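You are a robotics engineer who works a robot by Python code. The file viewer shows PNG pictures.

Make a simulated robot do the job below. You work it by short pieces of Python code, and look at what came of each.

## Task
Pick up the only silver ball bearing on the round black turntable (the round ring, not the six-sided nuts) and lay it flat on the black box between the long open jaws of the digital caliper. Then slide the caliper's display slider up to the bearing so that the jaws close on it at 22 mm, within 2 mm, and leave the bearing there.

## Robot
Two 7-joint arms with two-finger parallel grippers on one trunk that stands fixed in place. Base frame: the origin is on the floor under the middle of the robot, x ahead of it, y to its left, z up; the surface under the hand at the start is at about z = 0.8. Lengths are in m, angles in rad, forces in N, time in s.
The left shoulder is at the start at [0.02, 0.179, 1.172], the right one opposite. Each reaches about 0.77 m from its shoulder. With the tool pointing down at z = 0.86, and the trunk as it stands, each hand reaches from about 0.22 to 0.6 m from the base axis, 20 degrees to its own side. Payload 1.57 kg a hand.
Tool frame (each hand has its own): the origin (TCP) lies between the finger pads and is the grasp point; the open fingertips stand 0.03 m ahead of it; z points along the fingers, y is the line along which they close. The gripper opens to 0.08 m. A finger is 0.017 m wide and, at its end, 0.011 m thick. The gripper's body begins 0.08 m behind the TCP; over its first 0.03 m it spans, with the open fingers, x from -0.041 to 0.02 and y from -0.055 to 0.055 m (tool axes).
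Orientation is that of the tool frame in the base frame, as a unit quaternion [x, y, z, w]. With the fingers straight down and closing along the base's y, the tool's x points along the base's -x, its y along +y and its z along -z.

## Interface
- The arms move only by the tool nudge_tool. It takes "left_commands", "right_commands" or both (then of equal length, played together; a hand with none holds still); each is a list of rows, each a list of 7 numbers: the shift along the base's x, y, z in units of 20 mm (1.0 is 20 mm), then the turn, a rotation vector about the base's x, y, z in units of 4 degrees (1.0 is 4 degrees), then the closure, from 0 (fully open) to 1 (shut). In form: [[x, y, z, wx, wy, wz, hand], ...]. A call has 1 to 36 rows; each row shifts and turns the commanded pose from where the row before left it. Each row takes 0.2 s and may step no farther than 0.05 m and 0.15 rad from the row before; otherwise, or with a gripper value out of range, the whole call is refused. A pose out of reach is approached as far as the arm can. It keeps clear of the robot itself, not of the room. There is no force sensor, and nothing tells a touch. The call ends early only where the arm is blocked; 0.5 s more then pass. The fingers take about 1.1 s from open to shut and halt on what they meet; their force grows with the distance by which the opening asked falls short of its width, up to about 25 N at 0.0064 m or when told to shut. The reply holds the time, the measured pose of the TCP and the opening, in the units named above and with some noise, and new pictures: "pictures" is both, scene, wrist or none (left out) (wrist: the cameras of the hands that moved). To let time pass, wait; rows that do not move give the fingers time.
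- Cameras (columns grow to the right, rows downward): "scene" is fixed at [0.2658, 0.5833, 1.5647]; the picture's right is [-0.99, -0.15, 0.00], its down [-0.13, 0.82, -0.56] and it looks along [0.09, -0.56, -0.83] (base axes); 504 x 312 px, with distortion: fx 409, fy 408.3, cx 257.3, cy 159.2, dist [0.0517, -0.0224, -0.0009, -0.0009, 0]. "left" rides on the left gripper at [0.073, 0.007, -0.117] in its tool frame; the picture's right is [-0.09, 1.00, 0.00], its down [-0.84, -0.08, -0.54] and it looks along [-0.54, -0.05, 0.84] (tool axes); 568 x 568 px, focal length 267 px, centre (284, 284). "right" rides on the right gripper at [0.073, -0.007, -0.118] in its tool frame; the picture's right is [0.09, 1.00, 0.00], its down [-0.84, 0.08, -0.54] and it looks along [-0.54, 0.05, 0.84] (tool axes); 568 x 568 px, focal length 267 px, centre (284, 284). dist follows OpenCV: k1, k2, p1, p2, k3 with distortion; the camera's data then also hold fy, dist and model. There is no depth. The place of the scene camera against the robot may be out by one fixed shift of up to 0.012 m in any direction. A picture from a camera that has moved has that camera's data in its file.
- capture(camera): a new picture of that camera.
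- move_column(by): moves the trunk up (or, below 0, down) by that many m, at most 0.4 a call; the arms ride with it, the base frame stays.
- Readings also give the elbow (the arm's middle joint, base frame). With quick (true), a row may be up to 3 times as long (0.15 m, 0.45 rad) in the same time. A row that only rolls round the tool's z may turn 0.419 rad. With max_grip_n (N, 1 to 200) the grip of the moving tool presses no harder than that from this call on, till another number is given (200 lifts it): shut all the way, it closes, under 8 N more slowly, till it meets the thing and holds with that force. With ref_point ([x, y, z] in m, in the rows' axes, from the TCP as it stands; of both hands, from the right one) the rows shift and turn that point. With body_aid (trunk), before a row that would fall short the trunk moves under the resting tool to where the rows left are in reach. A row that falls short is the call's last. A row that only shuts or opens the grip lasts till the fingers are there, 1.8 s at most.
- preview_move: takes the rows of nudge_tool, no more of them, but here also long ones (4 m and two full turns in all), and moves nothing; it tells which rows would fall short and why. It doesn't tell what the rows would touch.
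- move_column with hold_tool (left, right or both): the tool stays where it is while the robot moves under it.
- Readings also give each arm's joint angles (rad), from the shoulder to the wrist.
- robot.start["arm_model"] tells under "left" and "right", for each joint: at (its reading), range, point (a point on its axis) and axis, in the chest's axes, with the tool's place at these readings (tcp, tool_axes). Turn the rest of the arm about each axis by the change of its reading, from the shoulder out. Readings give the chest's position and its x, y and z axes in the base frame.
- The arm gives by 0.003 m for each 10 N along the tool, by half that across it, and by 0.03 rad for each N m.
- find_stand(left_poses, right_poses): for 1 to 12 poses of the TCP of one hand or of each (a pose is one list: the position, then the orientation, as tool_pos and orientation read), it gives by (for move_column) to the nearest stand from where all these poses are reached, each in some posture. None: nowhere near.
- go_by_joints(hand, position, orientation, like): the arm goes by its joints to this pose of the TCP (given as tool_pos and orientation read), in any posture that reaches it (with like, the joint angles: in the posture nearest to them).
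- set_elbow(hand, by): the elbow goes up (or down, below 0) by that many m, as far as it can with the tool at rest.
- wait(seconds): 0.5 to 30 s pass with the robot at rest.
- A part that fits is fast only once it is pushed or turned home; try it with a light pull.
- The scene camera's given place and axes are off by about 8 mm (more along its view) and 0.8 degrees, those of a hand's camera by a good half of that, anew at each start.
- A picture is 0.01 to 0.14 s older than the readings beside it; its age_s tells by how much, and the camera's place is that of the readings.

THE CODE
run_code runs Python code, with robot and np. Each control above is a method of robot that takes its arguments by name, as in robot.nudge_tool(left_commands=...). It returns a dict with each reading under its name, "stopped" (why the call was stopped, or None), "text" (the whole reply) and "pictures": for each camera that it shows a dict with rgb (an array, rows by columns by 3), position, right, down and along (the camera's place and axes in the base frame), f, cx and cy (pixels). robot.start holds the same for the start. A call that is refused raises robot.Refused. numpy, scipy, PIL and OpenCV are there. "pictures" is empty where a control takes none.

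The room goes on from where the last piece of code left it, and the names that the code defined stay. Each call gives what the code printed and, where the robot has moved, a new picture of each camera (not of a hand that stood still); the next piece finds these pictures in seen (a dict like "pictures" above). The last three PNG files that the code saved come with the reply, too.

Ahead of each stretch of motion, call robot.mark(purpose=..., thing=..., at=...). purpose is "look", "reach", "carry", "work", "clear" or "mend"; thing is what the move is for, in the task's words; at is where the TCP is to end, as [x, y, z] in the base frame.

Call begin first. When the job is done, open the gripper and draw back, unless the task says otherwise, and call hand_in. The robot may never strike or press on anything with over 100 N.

Request:
begin()

```text
The code runs in /workdir/runs/start0.
clock: 0.0
left_tool_pos: [0.292, 0.3259, 1.0555]
left_orientation: [0.0, 1.0, -0.001, 0.0]
left_opening: 0.0799
left_joint angles: [0.89, 1.37, -0.461, 2.121, 1.696, -2.011, 0.707]
left_elbow: [0.0925, 0.4609, 1.1482]
right_tool_pos: [0.4006, 0.0031, 1.0908]
right_orientation: [0.0, 1.0, 0.0, 0.001]
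right_opening: 0.0802
right_joint angles: [1.648, 0.269, -1.229, 1.541, -1.503, 1.934, -1.843]
right_elbow: [0.3054, -0.2306, 1.2037]
trunk travel left (down, up): [-0.225, 0.345]
chest position: [-0.0001, 0.0007, 1.1717]
chest axes: [[1.0, 0.0, 0.0], [0.0, 1.0, 0.0], [0.0, 0.0, 1.0]]
at 0 s; pictures: scene, right, left
```

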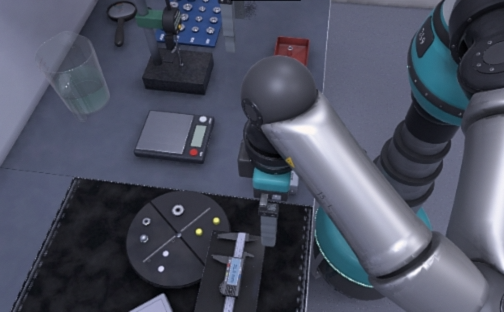

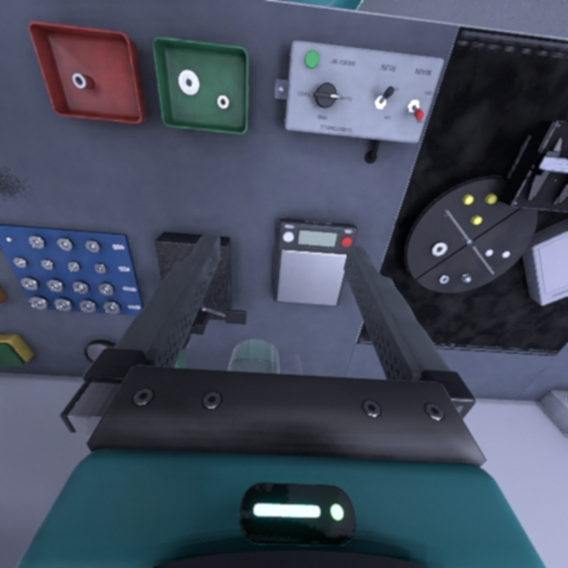

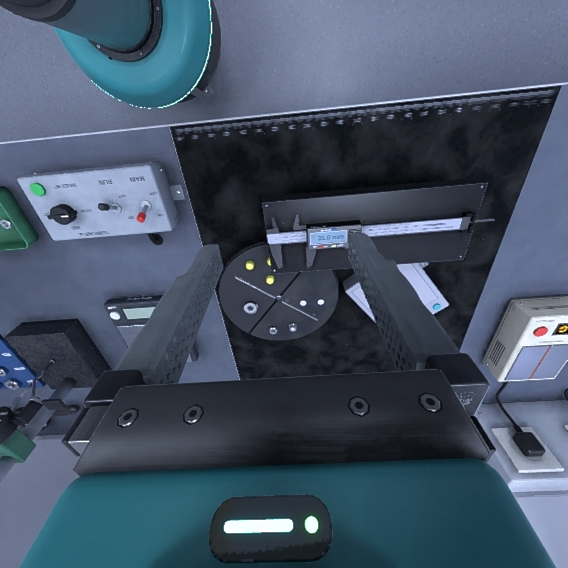

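```python
import cv2
from PIL import Image
print(robot.start.keys())
P=robot.start['pictures']
for k,v in P.items():
    print(k,{a:(b if a!='rgb' else b.shape) for a,b in v.items()})
def crop(p,box,s,name):
    im=Image.fromarray(np.asarray(p['rgb']).astype('uint8')).crop(box)
    im=im.resize((im.width*s,im.height*s),Image.BICUBIC); im.save(name); return im
crop(P['left'],(205,170,405,350),5,'a.png')
crop(P['scene'],(110,170,310,312),5,'b.png')
crop(P['right'],(388,110,568,310),5,'c.png')
print(robot.start['text'])
print(robot.start['arm_model'])
```

```text
dict_keys(['stopped', 'text', 'clock', 'left_tool_pos', 'left_orientation', 'left_opening', 'left_joint angles', 'left_elbow', 'right_tool_pos', 'right_orientation', 'right_opening', 'right_joint angles', 'right_elbow', 'trunk travel left (down, up)', 'chest position', 'chest axes', 'pictures', 'arm_model'])
scene {'position': array([0.2658, 0.5833, 1.5647]), 'right': array([-0.9884, -0.1516,  0.    ]), 'down': array([-0.1251,  0.816 , -0.5644]), 'along': array([ 0.0856, -0.5579, -0.8255]), 'f': 409.0, 'cx': 257.3, 'cy': 159.2, 'fy': 408.3, 'dist': array([ 0.0517, -0.0224, -0.0009, -0.0009,  0.    ]), 'model': 'radial', 'age_s': 0.052, 'rgb': (312, 504, 3)}
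right {'position': array([ 0.3281, -0.0038,  1.208 ]), 'right': array([-9.120e-02,  9.959e-01, -6.000e-04]), 'down': array([0.8367, 0.0769, 0.5423]), 'along': array([ 0.5401,  0.0489, -0.8402]), 'f': 266.8, 'cx': 284.0, 'cy': 284.0, 'age_s': 0.016, 'rgb': (568, 568, 3)}
left {'position': array([0.2205, 0.3328, 1.1718]), 'right': array([ 9.170e-02,  9.958e-01, -4.000e-04]), 'down': array([ 0.8366, -0.0769,  0.5423]), 'along': array([ 0.54  , -0.0501, -0.8402]), 'f': 266.8, 'cx': 284.0, 'cy': 284.0, 'age_s': 0.037, 'rgb': (568, 568, 3)}
clock: 0.0
left_tool_pos: [0.292, 0.3259, 1.0555]
left_orientation: [0.0, 1.0, -0.001, 0.0]
left_opening: 0.0799
left_joint angles: [0.89, 1.37, -0.461, 2.121, 1.696, -2.011, 0.707]
left_elbow: [0.0925, 0.4609, 1.1482]
right_tool_pos: [0.4006, 0.0031, 1.0908]
right_orientation: [0.0, 1.0, 0.0, 0.001]
right_opening: 0.0802
right_joint angles: [1.648, 0.269, -1.229, 1.541, -1.503, 1.934, -1.843]
right_elbow: [0.3054, -0.2306, 1.2037]
trunk travel left (down, up): [-0.225, 0.345]
chest position: [-0.0001, 0.0007, 1.1717]
chest axes: [[1.0, 0.0, 0.0], [0.0, 1.0, 0.0], [0.0, 0.0, 1.0]]
{'left': {'at': [0.88994, 1.37043, -0.46059, 2.1204, 1.69646, -2.0101, 0.70616], 'range': [[-1.15192, 2.96706], [-0.40143, 2.56563], [-2.56563, 2.56563], [0.03491, 2.51327], [-2.86234, 2.86234], [-2.00713, 2.00713], [-3.00197, 3.00197]], 'point': [[0.02, 0.1132, 0.0], [0.02, 0.1792, 0.0], [0.0335, 0.2648, -0.0109], [0.0906, 0.4621, -0.0245], [0.1669, 0.4339, 0.0152], [0.2928, 0.3266, 0.093], [0.2928, 0.3266, 0.038]], 'axis': [[0.0, -1.0, 0.0], [0.6295, 0.0, 0.777], [-0.1547, -0.98, 0.1253], [0.4024, -0.1783, -0.8979], [-0.6886, 0.5873, -0.4252], [-0.6489, -0.7609, -0.0001], [0.0, -0.0001, 1.0]], 'slides': [False, False, False, False, False, False, False], 'tcp': [0.2928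, 0.3266, -0.117], 'tool_axes': [[-1.0, -0.0001, 0.0], [-0.0001, 1.0, 0.0001], [0.0, 0.0001, -1.0]]}, 'right': {'at': [1.64689, 0.26861, -1.22871, 1.54182, -1.50325, 1.93417, -1.84324], 'range': [[-1.15192, 2.96706], [-0.40143, 2.56563], [-2.56563, 2.56563], [0.03491, 2.51327], [-2.86234, 2.86234], [-2.00713, 2.00713], [-3.00197, 3.00197]], 'point': [[0.02, -0.1132, 0.0], [0.02, -0.1792, 0.0], [0.104, -0.2024, 0.0064], [0.3063, -0.2308, 0.0314], [0.3549, -0.1616, 0.0637], [0.4009, 0.0029, 0.1287], [0.4009, 0.0029, 0.0737]], 'axis': [[0.0, -1.0, 0.0], [0.0761, 0.0, -0.9971], [0.9613, -0.2654, 0.0734], [-0.1604, -0.3234, 0.9325], [0.2515, 0.9002, 0.3555], [-0.9631, 0.2691, 0.0], [0.0, 0.0, -1.0]], 'slides': [False, False, False, False, False, False, False], 'tcp': [0.4009, 0.0029, -0.0813], 'tool_axes': [[-1.0, 0.0, 0.0], [0.0, 1.0, 0.0], [0.0, 0.0, -1.0]]}}
at 0 s; pictures: a.png, b.png, c.png
```

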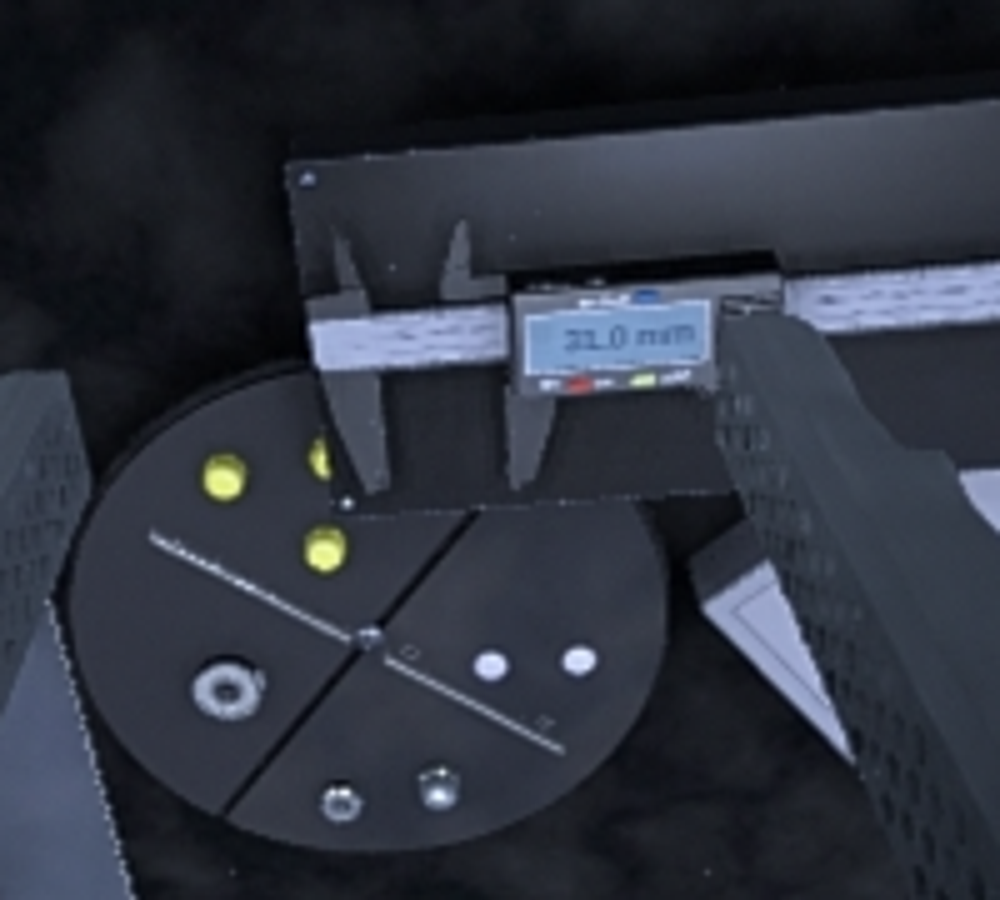

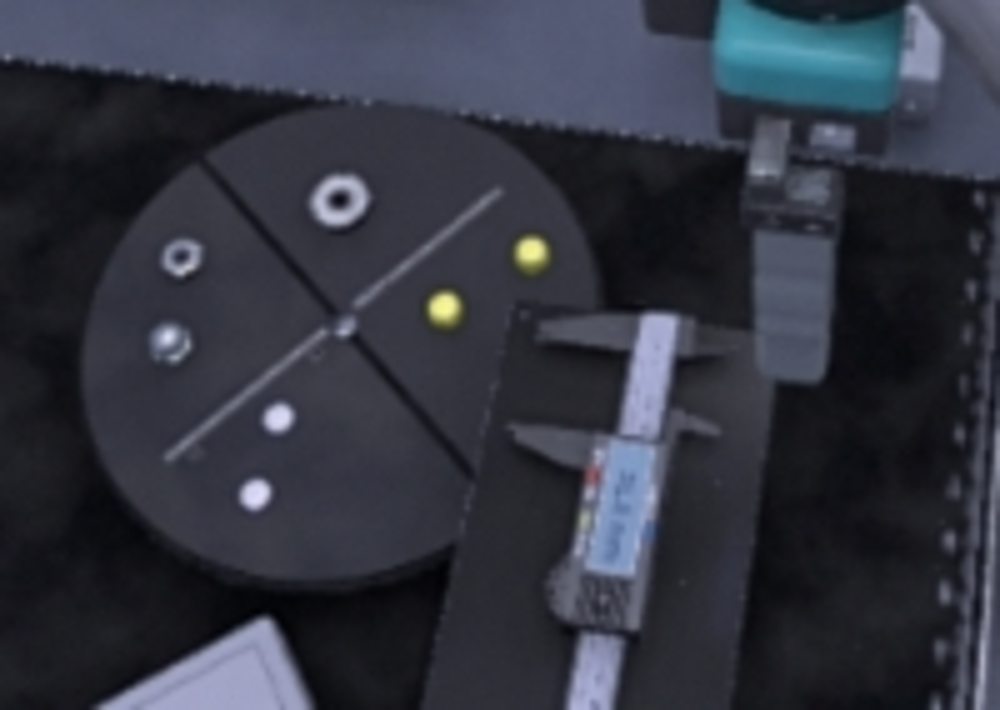

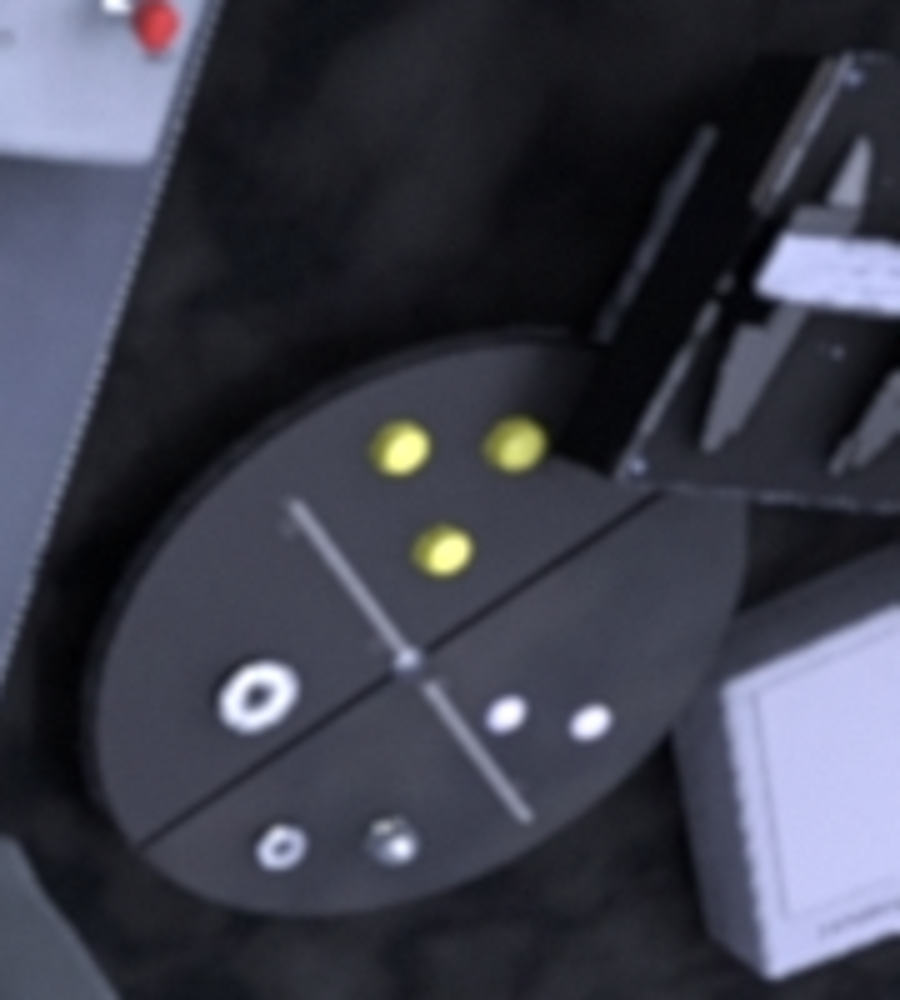

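```python
def ray(p,u,v):
    if 'dist' in p:
        K=np.array([[p['f'],0,p['cx']],[0,p.get('fy',p['f']),p['cy']],[0,0,1.]])
        x,y=cv2.undistortPoints(np.array([[[u,v]]],float),K,np.array(p['dist']))[0,0]
    else:
        x,y=(u-p['cx'])/p['f'],(v-p['cy'])/p['f']
    d=x*np.array(p['right'])+y*np.array(p['down'])+np.array(p['along'])
    return np.array(p['position'],float),d/np.linalg.norm(d)
def proj(p,X):
    d=np.array(X)-p['position']; z=d@p['along']; x=d@p['right']/z; y=d@p['down']/z
    if 'dist' in p:
        k1,k2,p1,p2,k3=p['dist']; r2=x*x+y*y; g=1+k1*r2+k2*r2*r2
        x,y=x*g+2*p1*x*y+p2*(r2+2*x*x), y*g+p1*(r2+2*y*y)+2*p2*x*y
    return np.array([p['cx']+p['f']*x,p['cy']+p.get('fy',p['f'])*y])
def tri(obs):
    A=np.zeros((3,3));b=np.zeros(3);R=[ray(*o) for o in obs]
    for o,d in R:
        M=np.eye(3)-np.outer(d,d);A+=M;b+=M@o
    X=np.linalg.solve(A,b)
    return X,[round(float(np.linalg.norm(np.cross(X-o,d)))*1000,1) for o,d in R]
def onz(p,u,v,z):
    o,d=ray(p,u,v); return o+d*(z-o[2])/d[2]
L=lambda u,v:(P['left'],205+u/5-.5,170+v/5-.5)
S=lambda u,v:(P['scene'],110+u/5-.5,170+v/5-.5)
Rr=lambda u,v:(P['right'],388+u/5-.5,110+v/5-.5)
np.set_printoptions(precision=4,suppress=True)
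pts={'bearing':[L(227,690),S(340,200),Rr(258,696)],
'centre':[L(370,637),S(345,325),Rr(407,661)],
'y1':[L(224,478),S(531,252),Rr(404,448)],
'y2':[L(325,550),S(445,307),Rr(447,552)],
'w1':[L(490,666),S(278,417),Rr(507,714)],
'w2':[L(579,660),S(256,494),Rr(591,722)],
'nut':[L(341,803),S(182,257),Rr(281,847)],
'fixtip':[L(378,490),S(540,332),Rr(710,447)],
'movtip':[L(517,487),S(511,431),Rr(838,470)],
'screw1':[L(347,503),S(526,313),Rr(637,466)],
'beam_end1':[L(311,320),S(678,314),Rr(789,235)],
'beam_end2':[L(316,370),S(643,313),Rr(758,289)],
}
for k,o in pts.items():
    print(k,*tri(o),'| LR',*tri([o[0],o[2]]),'| LS',*tri(o[:2]))
q=robot.capture(camera='left'); print(q.keys()); print(q['text'])
crop(q['pictures']['left'],(245,175,505,305),5,'a.png')
```

```text
bearing [0.4773 0.2461 0.8405] [9.8, 8.4, 2.7] | LR [0.4838 0.253  0.8274] [1.4, 1.4] | LS [0.4702 0.2509 0.8519] [8.6, 8.6]
centre [0.4649 0.2928 0.8327] [9.2, 7.4, 3.4] | LR [0.4719 0.3008 0.8192] [0.7, 0.7] | LS [0.4556 0.298  0.8493] [7.0, 7.0]
y1 [0.4008 0.2569 0.8401] [10.2, 8.8, 4.3] | LR [0.4066 0.2644 0.8255] [1.2, 1.2] | LS [0.3899 0.266  0.8652] [7.5, 7.5]
y2 [0.428  0.2832 0.8393] [9.6, 7.9, 4.3] | LR [0.4345 0.2911 0.8253] [1.3, 1.3] | LS [0.418  0.2895 0.8592] [7.0, 7.0]
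w1 [0.4791 0.3312 0.8334] [7.9, 6.1, 3.1] | LR [0.4855 0.339  0.8217] [0.8, 0.8] | LS [0.4716 0.3342 0.8458] [5.9, 5.9]
w2 [0.4794 0.3597 0.8325] [7.4, 5.5, 3.4] | LR [0.4862 0.3681 0.8209] [0.7, 0.7] | LS [0.4718 0.3621 0.8451] [5.2, 5.2]
nut [0.5307 0.2771 0.8379] [9.1, 7.8, 1.9] | LR [0.5375 0.2842 0.826 ] [1.3, 1.3] | LS [0.5255 0.2797 0.8449] [8.1, 8.1]
fixtip [0.3851 0.3039 0.8796] [8.9, 7.9, 5.0] | LR [0.3911 0.3121 0.867 ] [0.7, 0.7] | LS [0.3745 0.3107 0.9034] [5.2, 5.2]
movtip [0.3877 0.3399 0.8785] [7.8, 6.8, 5.2] | LR [0.3938 0.3484 0.8666] [0.7, 0.7] | LS [0.3781 0.3441 0.899 ] [3.9, 3.9]
screw1 [0.3926 0.2948 0.8725] [9.2, 8.0, 4.9] | LR [0.3987 0.3029 0.8596] [0.9, 0.9] | LS [0.3818 0.3019 0.8961] [5.8, 5.8]
beam_end1 [0.3379 0.2921 0.882 ] [9.9, 9.3, 5.9] | LR [0.3428 0.3009 0.8679] [1.2, 1.2] | LS [0.3268 0.3022 0.9162] [5.3, 5.3]
beam_end2 [0.3501 0.2925 0.8814] [9.1, 8.4, 5.0] | LR [0.3549 0.3003 0.8687] [0.6, 0.6] | LS [0.3396 0.3014 0.9113] [4.9, 4.9]
dict_keys(['stopped', 'text', 'taken', 'pictures'])
taken
at 0 s; pictures: a.png
```

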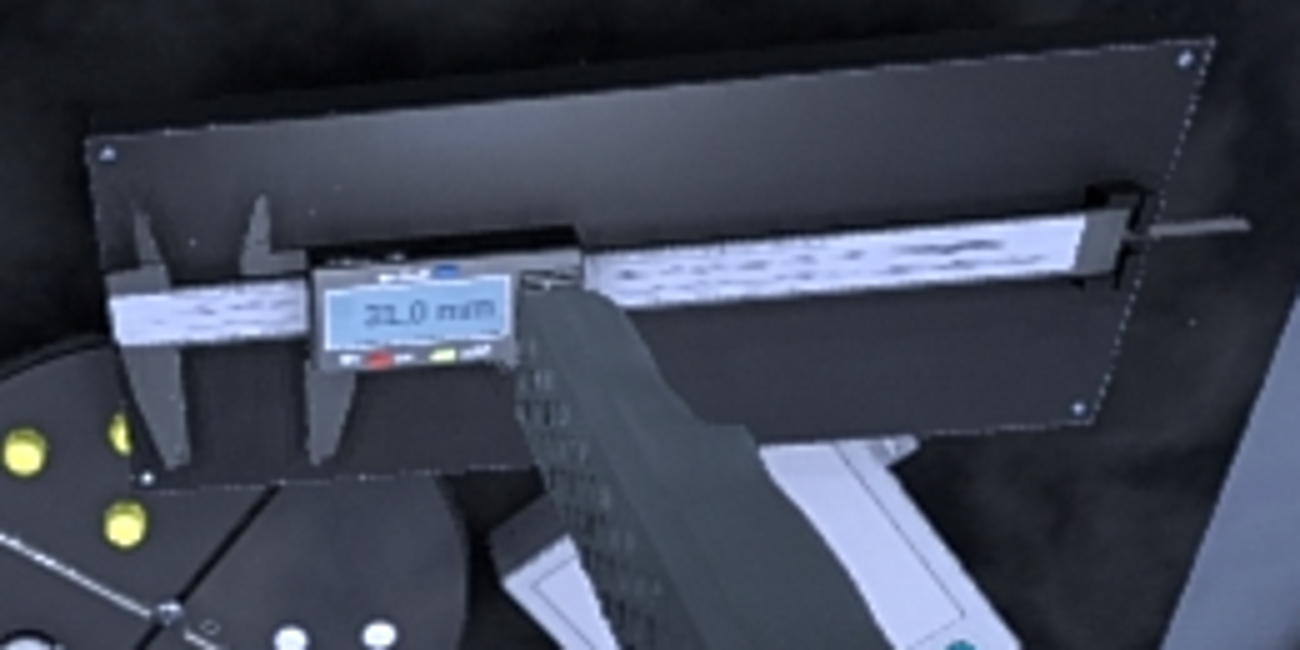

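```python
from scipy.spatial.transform import Rotation as Rot
caps=[robot.capture(camera='left')['pictures']['left'] for i in range(6)]
for c in caps: print(c['position'],c['right'],c['along'])
def avg(caps):
    p=dict(caps[0]); p['rgb']=np.mean([np.asarray(c['rgb'],float) for c in caps],0)
    for k in ['position','right','down','along']: p[k]=np.mean([c[k] for c in caps],0)
    return p
V0=avg(caps)
def crop(p,box,s,name,g=1.0):
    a=np.asarray(p['rgb'],float)/255
    im=Image.fromarray((np.clip(a,0,1)**g*255).astype('uint8')).crop(box)
    im=im.resize((im.width*s,im.height*s),Image.BICUBIC); im.save(name); return im
crop(V0,(180,215,400,305),6,'a.png',0.6)
t0=np.array(robot.start['left_tool_pos']);R0=Rot.from_quat(robot.start['left_orientation'])
for sx in(-1,1):
  for sy in (-1,1):
    print(sx,sy,proj(V0,t0+R0.apply([sx*.0085,sy*.04,.03])),proj(V0,t0+R0.apply([sx*.0085,sy*.051,.03])))
for k,uv in {'b1':(245+110/5,175+297/5),'b2':(245+1085/5,175+213/5),'b3':(245+118/5,175+347/5),'b4':(245+1076/5,175+274/5)}.items():
    print(k,onz(V0,uv[0]-.5,uv[1]-.5,.868))
for sgn in (1,-1):
    rows=[[(0.484-.292)/.02,(0.253-.326)/.02,(0.93-1.0555)/.02,0,0,sgn*90/4,0.4],[0,0,-.08/.02,0,0,0,.4],[0,0,.07/.02,0,0,0,.4],[-.1/.02,.075/.02,0,0,0,0,.4],[0,0,-.03/.02,0,0,0,.4],[-.035/.02,.07/.02,0,0,0,0,.4]]
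    print(robot.preview_move(left_commands=rows)['text'])
```

```text
[0.2205 0.3328 1.1718] [ 0.0917  0.9958 -0.0004] [ 0.54   -0.0501 -0.8402]
[0.2205 0.3328 1.1718] [ 0.0917  0.9958 -0.0004] [ 0.54   -0.0501 -0.8402]
[0.2205 0.3328 1.1718] [ 0.0917  0.9958 -0.0004] [ 0.54   -0.0501 -0.8402]
[0.2205 0.3328 1.1718] [ 0.0917  0.9958 -0.0004] [ 0.54   -0.0501 -0.8402]
[0.2205 0.3328 1.1718] [ 0.0917  0.9958 -0.0004] [ 0.54   -0.0501 -0.8402]
[0.2205 0.3328 1.1718] [ 0.0917  0.9958 -0.0004] [ 0.54   -0.0501 -0.8402]
-1 -1 [221.6305 270.1284] [204.5282 271.5269]
-1 1 [349.3418 259.6854] [367.3739 258.2109]
1 -1 [215.4226 245.498 ] [197.3583 247.0589]
1 1 [350.5257 233.8237] [369.6311 232.1728]
b1 [0.342  0.3002 0.868 ]
b2 [0.3422 0.5293 0.868 ]
b3 [0.3552 0.3005 0.868 ]
b4 [0.3574 0.5312 0.868 ]
every row is in reach
every row is in reach
at 0 s; pictures: scene, a.png
```

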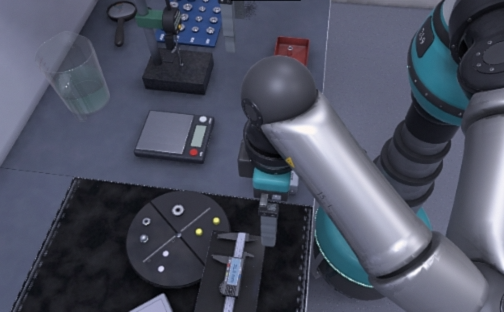

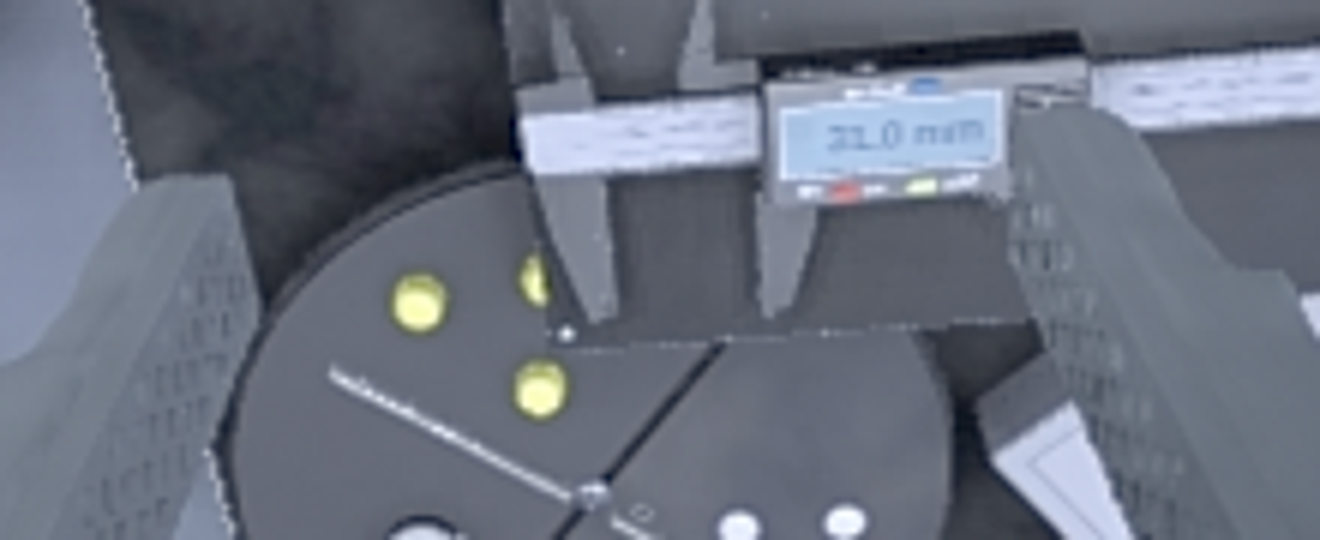

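```python
cmd={'p':t0.copy(),'yaw':0.0,'g':0.0}
log=[]
def rows_to(p,yaw=None,g=None,n=6,start=None,ease=True):
    s=start or cmd
    yaw=s['yaw'] if yaw is None else yaw; g=s['g'] if g is None else g
    t=np.linspace(0,1,n+1); e=(0.5*t+0.5*(3*t**2-2*t**3)) if ease else t
    rows=[]
    for i in range(n):
        d=e[i+1]-e[i]
        rows.append([*map(float,(np.array(p)-s['p'])*d/.02),0.,0.,float((yaw-s['yaw'])*d/4),float(s['g']+(g-s['g'])*t[i+1])])
    return rows,{'p':np.array(p,float),'yaw':yaw,'g':g}
def send(rows,end,**kw):
    global cmd
    r=robot.nudge_tool(left_commands=rows,**kw)
    cmd=end
    print('stopped',r['stopped'],'t',r['clock'],'pos',r['left_tool_pos'],'cmd',cmd['p'],'q',r['left_orientation'],'open',r['left_opening'],'J',r['left_joint angles'])
    log.append(r); return r
def look(n=4):
    return avg([robot.capture(camera='left')['pictures']['left'] for i in range(n)])
robot.mark(purpose='reach',thing='silver ball bearing',at=[0.484,0.253,0.852])
r1=send(*rows_to([0.39,0.295,0.975],50,0.25,n=8))
V1=look()
print(V1['position'])
crop(V1,(0,0,568,400),2,'a.png',0.7)
```

```text
stopped None t 2.1 pos [0.393, 0.2937, 0.9753] cmd [0.39  0.295 0.975] q [-0.422, 0.906, 0.001, 0.001] open 0.0596 J [1.112, 1.087, -0.922, 1.815, 1.417, -1.848, 1.511]
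[0.3388 0.2423 1.091 ]
at 2 s; pictures: scene, left, a.png
```

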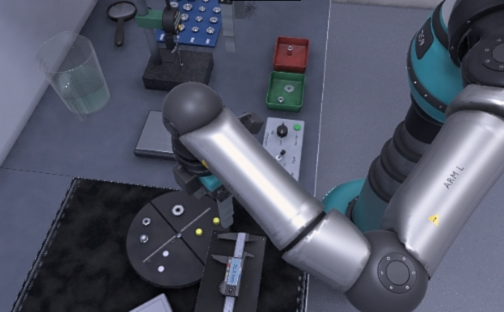

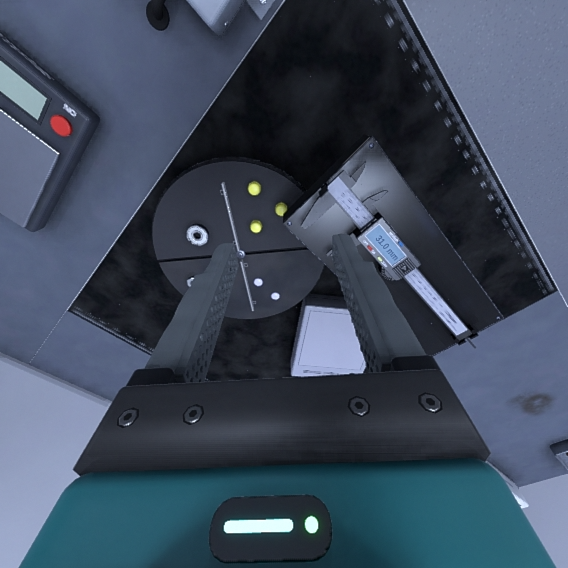

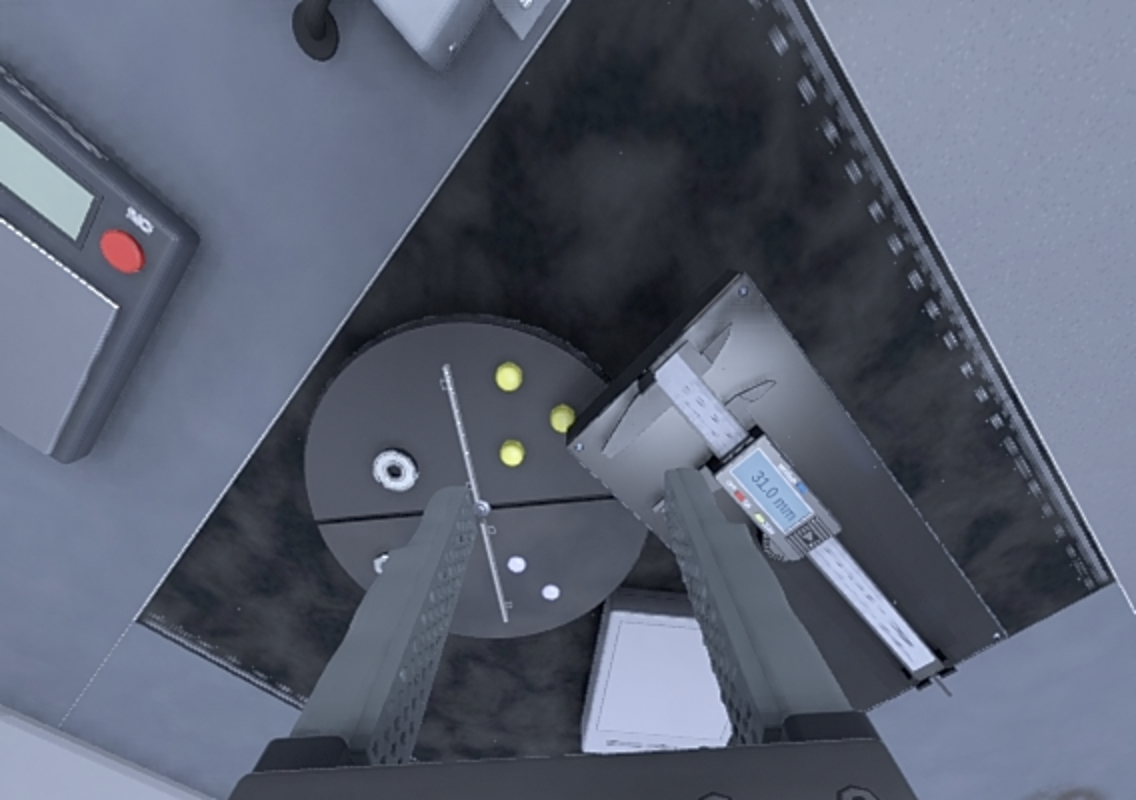

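```python
crop(V1,(140,130,400,330),5,'a.png',0.7)
crop(V1,(330,200,520,360),6,'b.png',0.7)
print(r1['text'])
print(V1['right'],V1['down'],V1['along'])
print(seen['left']['position'],seen['left']['along'])
```

```text
clock: 2.1
left_tool_pos: [0.393, 0.2937, 0.9753]
left_orientation: [-0.422, 0.906, 0.001, 0.001]
left_opening: 0.0596
left_joint angles: [1.112, 1.087, -0.922, 1.815, 1.417, -1.848, 1.511]
left_elbow: [0.1668, 0.4272, 1.1154]
right_tool_pos: [0.4005, 0.0032, 1.0909]
right_orientation: [0.0, 1.0, 0.0, 0.001]
right_opening: 0.0802
right_joint angles: [1.653, 0.267, -1.225, 1.536, -1.499, 1.939, -1.845]
right_elbow: [0.304, -0.2309, 1.2026]
left joints allow a turn about the tool's z of: [4.538, -1.396]
trunk travel left (down, up): [-0.225, 0.345]
chest position: [-0.0001, 0.0007, 1.169]
chest axes: [[1.0, 0.0, 0.0001], [0.0, 1.0, 0.0], [-0.0001, 0.0, 1.0]]
[-0.7028  0.7114  0.0006] [0.5968 0.589  0.545 ] [ 0.3874  0.3833 -0.8385]
[0.3388 0.2423 1.091 ] [ 0.3874  0.3833 -0.8385]
at 2 s; pictures: a.png, b.png
```

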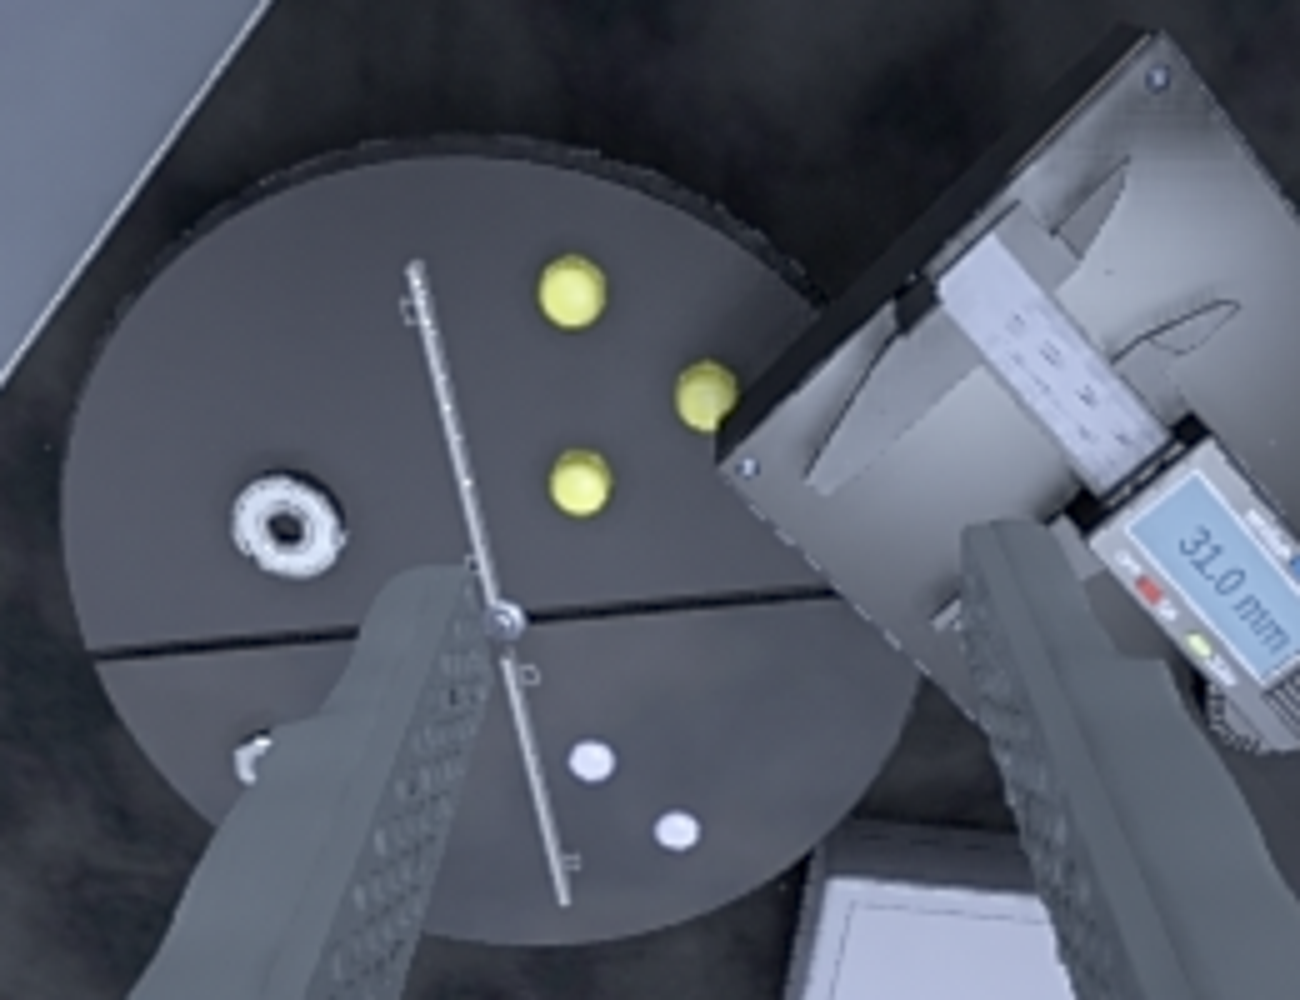

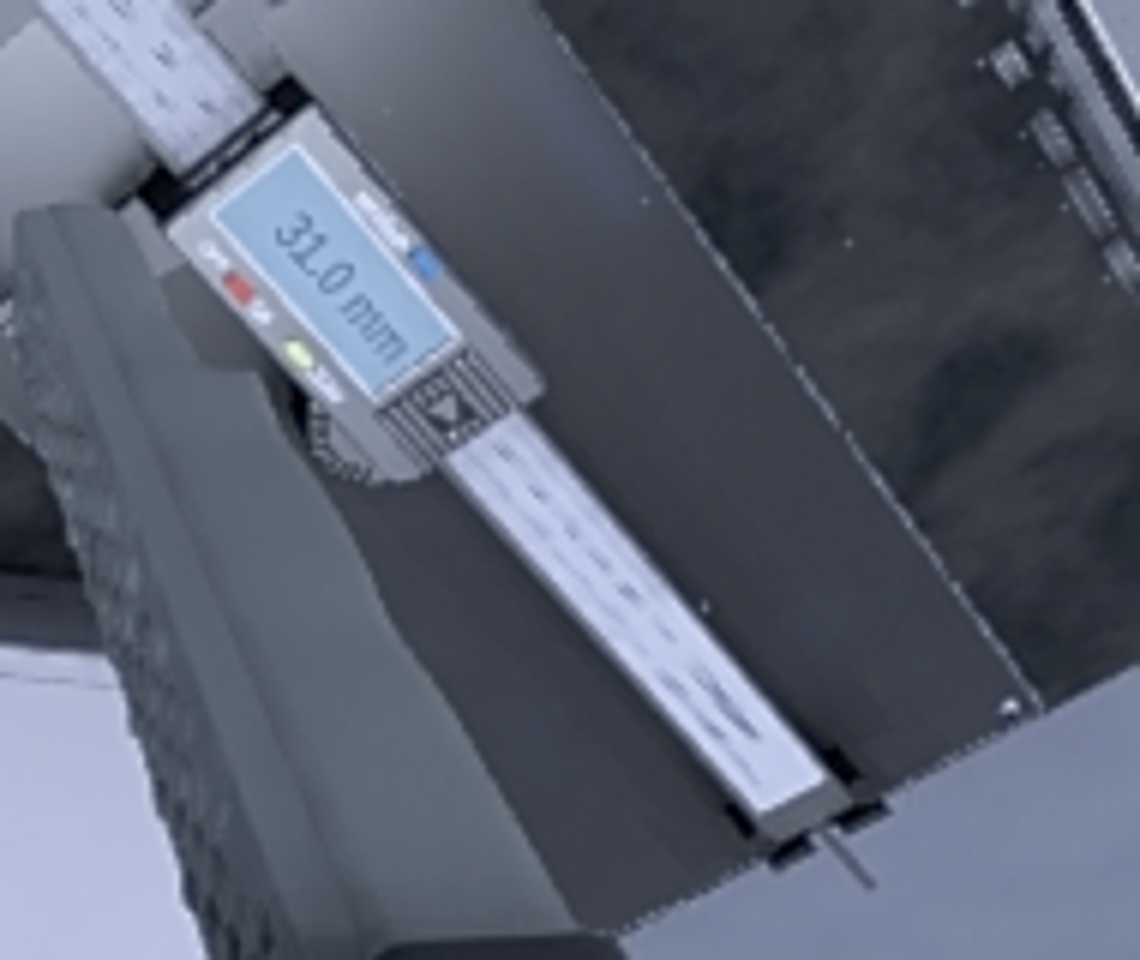

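```python
def mk(V,x0,y0,s): return lambda u,v:(V,x0+u/s-.5,y0+v/s-.5)
A0=mk(V0,205,170,5); A0b=mk(V0,245,175,5); A0c=mk(V0,180,215,6)
A1=mk(V1,140,130,5); A1b=mk(V1,330,200,6)
F={'bearing':[A0(227,690),A1(286,527)],
'centre':[A0(370,637),A1(505,621)],
'y1':[A0c(419,304),A1(572,295)],
'y2':[A0c(540,392),A1(580,486)],
'w1':[A0(490,666),A1(591,761)],
'w2':[A0(579,660),A1(677,831)],
'screw1':[A0(347,503),A1(748,467)],
'screw2':[A0(307,178),A1(1157,77)],
'screw3':[A0b(1186,60),A1b(1009,708)],
'be1':[A0c(523,116),A1(993,232)],
'be2':[A0c(530,177),A1(938,284)],
'be3':[A0b(1085,213),A1b(824,780)],
'be4':[A0b(1076,274),A1b(762,811)],
'red':[A0c(846,191),A1b(238,289)],
'yel':[A0c(920,186),A1b(298,354)],
'blue':[A0c(925,85),A1b(424,265)],
'd1':[A0c(780,110),A1b(296,145)],
'd2':[A0c(782,181),A1b(212,217)],
'd3':[A0c(1000,170),A1b(377,402)],
'd4':[A0c(1003,92),A1b(460,334)],
'fixtip':[A0c(617,317),A1(826,494)],
'fixroot':[A0c(606,176),A1(984,358)],
'line1':[A0c(331,372),A1(414,262)],
'line2':[A0(563,751),A1(566,905)],
}
for k,o in F.items(): print(k,*tri(o))
```

```text
bearing [0.4787 0.2539 0.832 ] [0.1, 0.1]
centre [0.4666 0.3013 0.8258] [0.1, 0.1]
y1 [0.4023 0.2654 0.8314] [0.1, 0.1]
y2 [0.4296 0.2914 0.8316] [0.1, 0.1]
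w1 [0.4799 0.3386 0.8277] [0.1, 0.1]
w2 [0.4808 0.3672 0.8268] [0.1, 0.1]
screw1 [0.3941 0.3034 0.8661] [0.1, 0.1]
screw2 [0.3081 0.3039 0.866 ] [0.1, 0.1]
screw3 [0.3095 0.5439 0.8652] [0.3, 0.3]
be1 [0.3394 0.3012 0.8747] [0.1, 0.1]
be2 [0.3506 0.3008 0.8777] [0.6, 0.6]
be3 [0.3408 0.5267 0.8725] [0.4, 0.4]
be4 [0.3535 0.5263 0.8738] [1.4, 1.4]
red [0.3575 0.3634 0.8826] [0.0, 0.0]
yel [0.3574 0.3778 0.8834] [0.0, 0.0]
blue [0.3368 0.3787 0.8831] [0.1, 0.1]
d1 [0.3393 0.3511 0.8829] [0.0, 0.0]
d2 [0.3534 0.3508 0.8844] [0.0, 0.0]
d3 [0.3542 0.3926 0.8846] [0.7, 0.7]
d4 [0.3395 0.3932 0.8819] [0.6, 0.6]
fixtip [0.3869 0.3149 0.8727] [0.4, 0.4]
fixroot [0.353  0.3157 0.8747] [0.7, 0.7]
line1 [0.4181 0.2408 0.8332] [0.2, 0.2]
line2 [0.5136 0.3606 0.8323] [0.2, 0.2]
at 2 s; pictures: none, as the robot has not moved
```

```python
r2=send(*rows_to([0.479,0.254,0.895],90,0.5,n=7))
V2=look()
print(V2['position'],V2['right'],V2['down'],V2['along'])
crop(V2,(200,170,400,330),6,'a.png',0.7)
crop(V2,(368,160,568,380),5,'b.png',0.7)
```

```text
stopped None t 4.0 pos [0.4782, 0.2538, 0.894] cmd [0.479 0.254 0.895] q [0.708, -0.706, 0.0, 0.0] open 0.0401 J [1.08, 0.738, -0.983, 1.374, 1.169, -1.723, 2.07]
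[0.4736 0.1817 1.0103] [-0.9961  0.0888 -0.0005] [0.0745 0.8381 0.5403] [ 0.0484  0.5382 -0.8414]
at 4 s; pictures: scene, left, a.png, b.png
```

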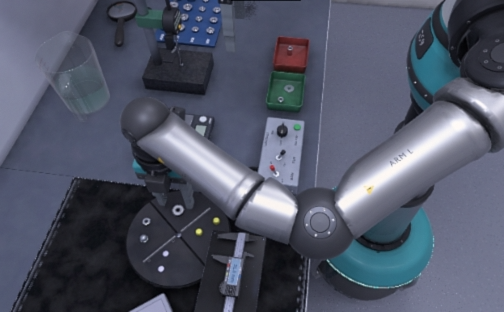

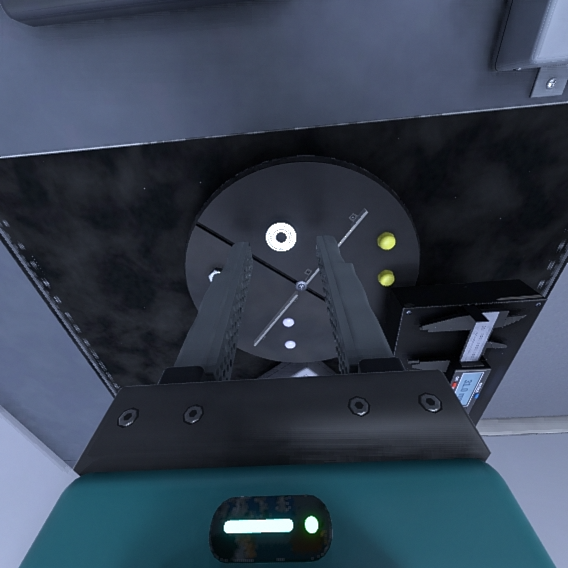

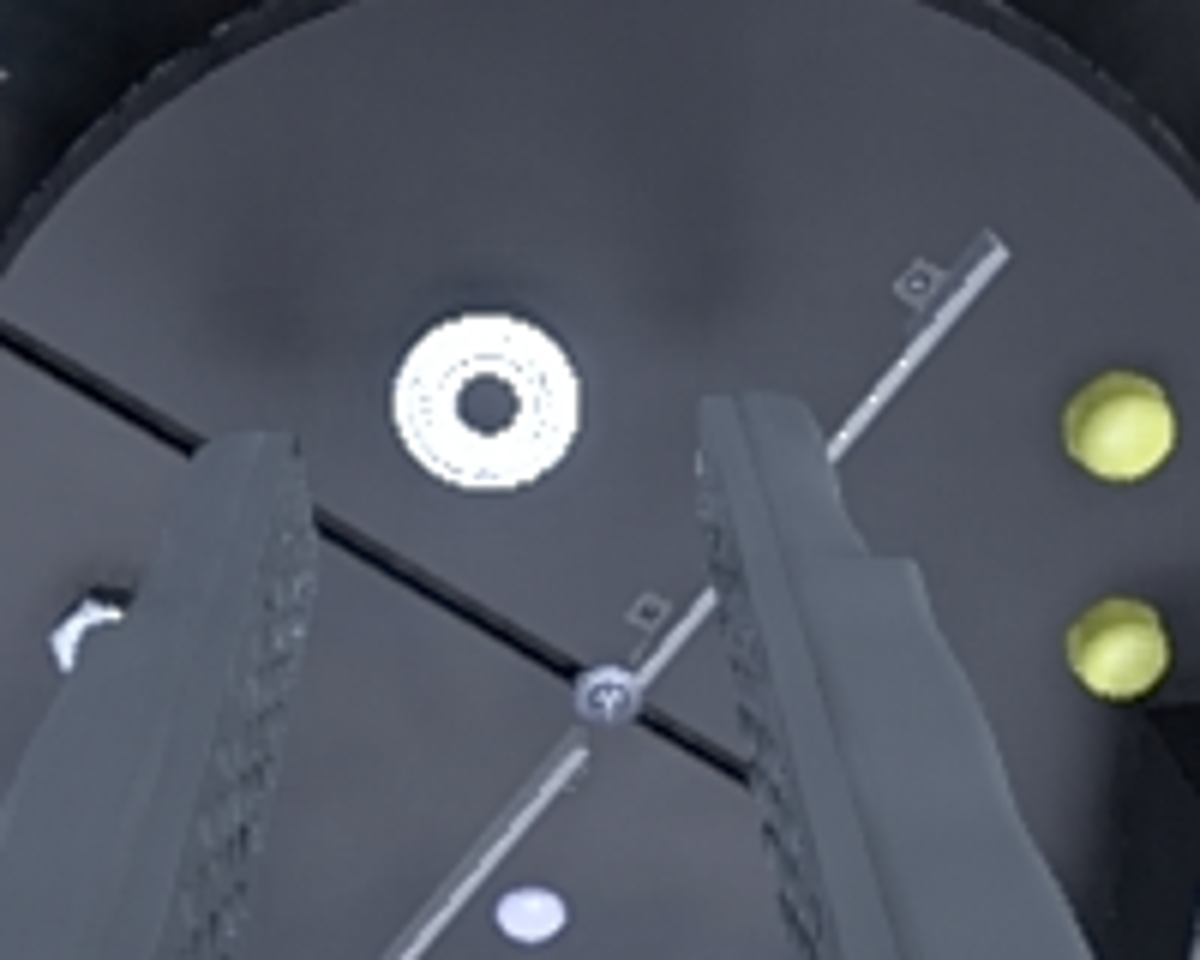

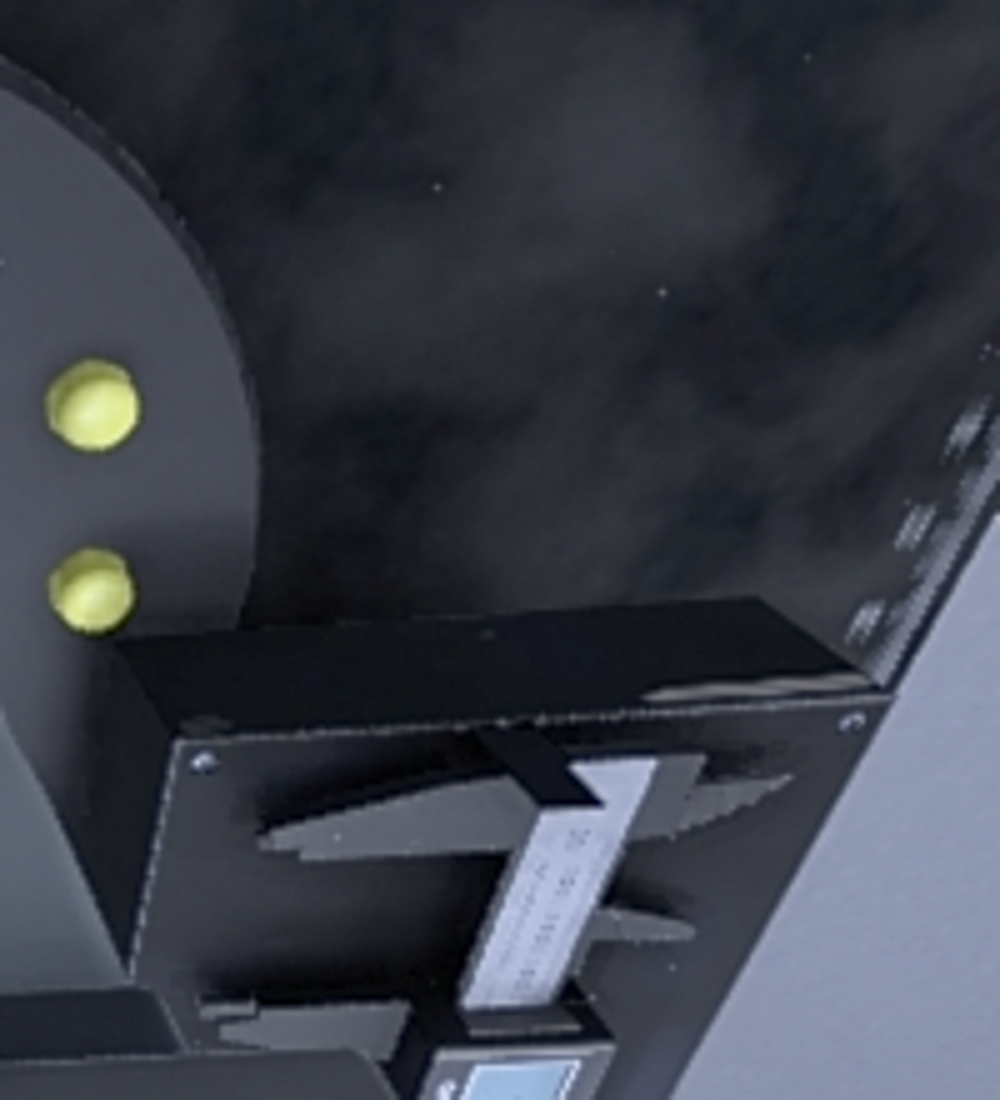

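```python
def tile(items,s,name,lo=30,hi=150):
    ims=[]
    for V,box in items:
        a=np.clip((np.asarray(V['rgb'],float)-lo)/(hi-lo),0,1)*255
        im=Image.fromarray(a.astype('uint8')).crop(box); ims.append(np.array(im.resize((im.width*s,im.height*s),Image.BICUBIC)))
    n=len(ims)//2
    Image.fromarray(np.vstack([np.hstack(ims[:n]),np.hstack(ims[n:])])).save(name)
tile([(V0,(195,235,235,285)),(V1,(210,235,250,285)),(V2,(225,235,265,285)),(V0,(340,225,380,275)),(V1,(325,225,365,275)),(V2,(310,225,350,275))],10,'a.png',20,120)
```

```text
at 4 s; pictures: a.png
```

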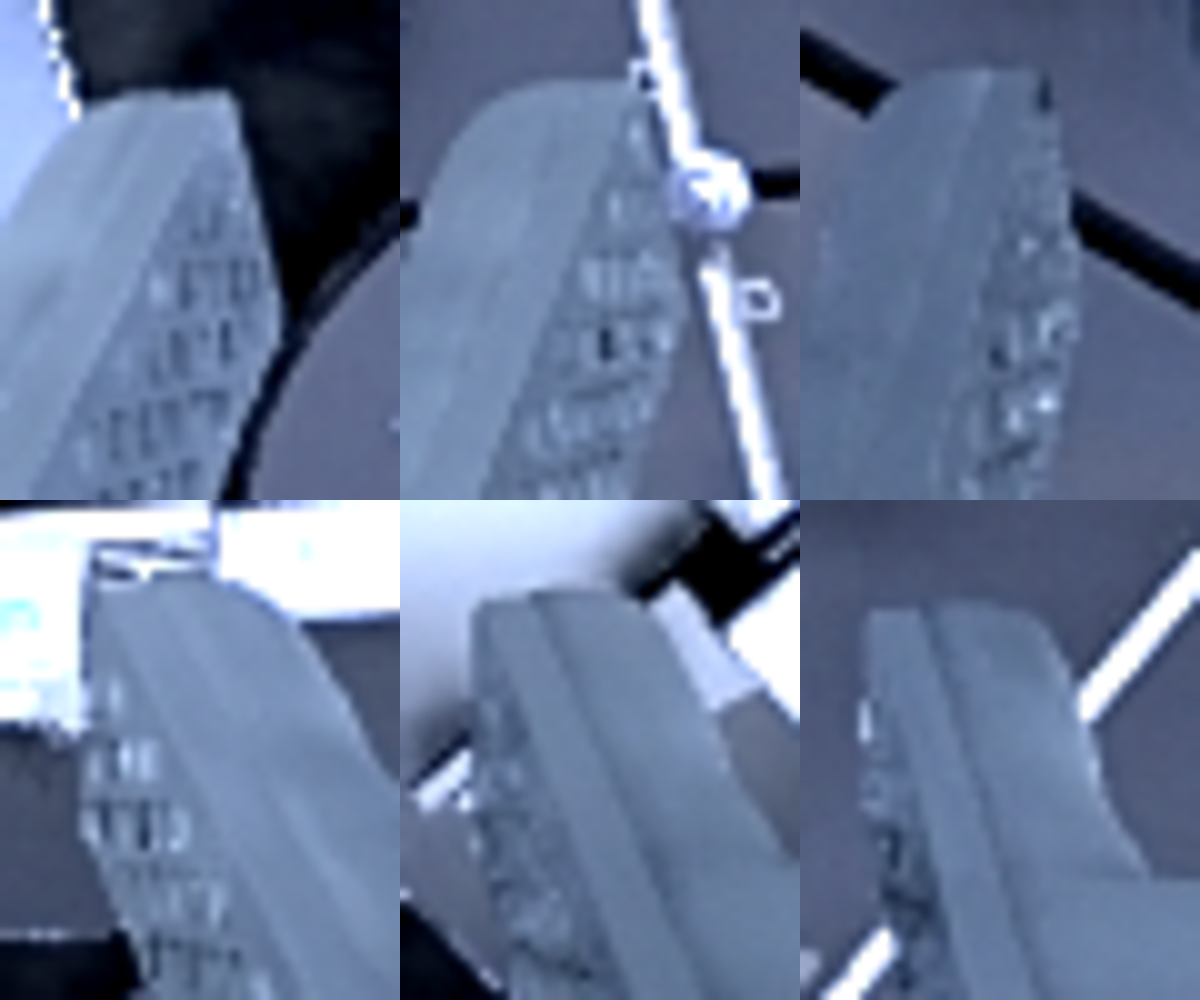

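```python
def lookc(c,n=6): return avg([robot.capture(camera=c)['pictures'][c] for i in range(n)])
R2=lookc('right'); S2=lookc('scene')
crop(R2,(368,110,568,310),5,'a.png',0.7)
crop(S2,(120,150,250,260),9,'b.png',0.7)
crop(V0,(0,60,568,400),2,'c.png',0.7)
```

```text
at 4 s; pictures: a.png, b.png, c.png
```

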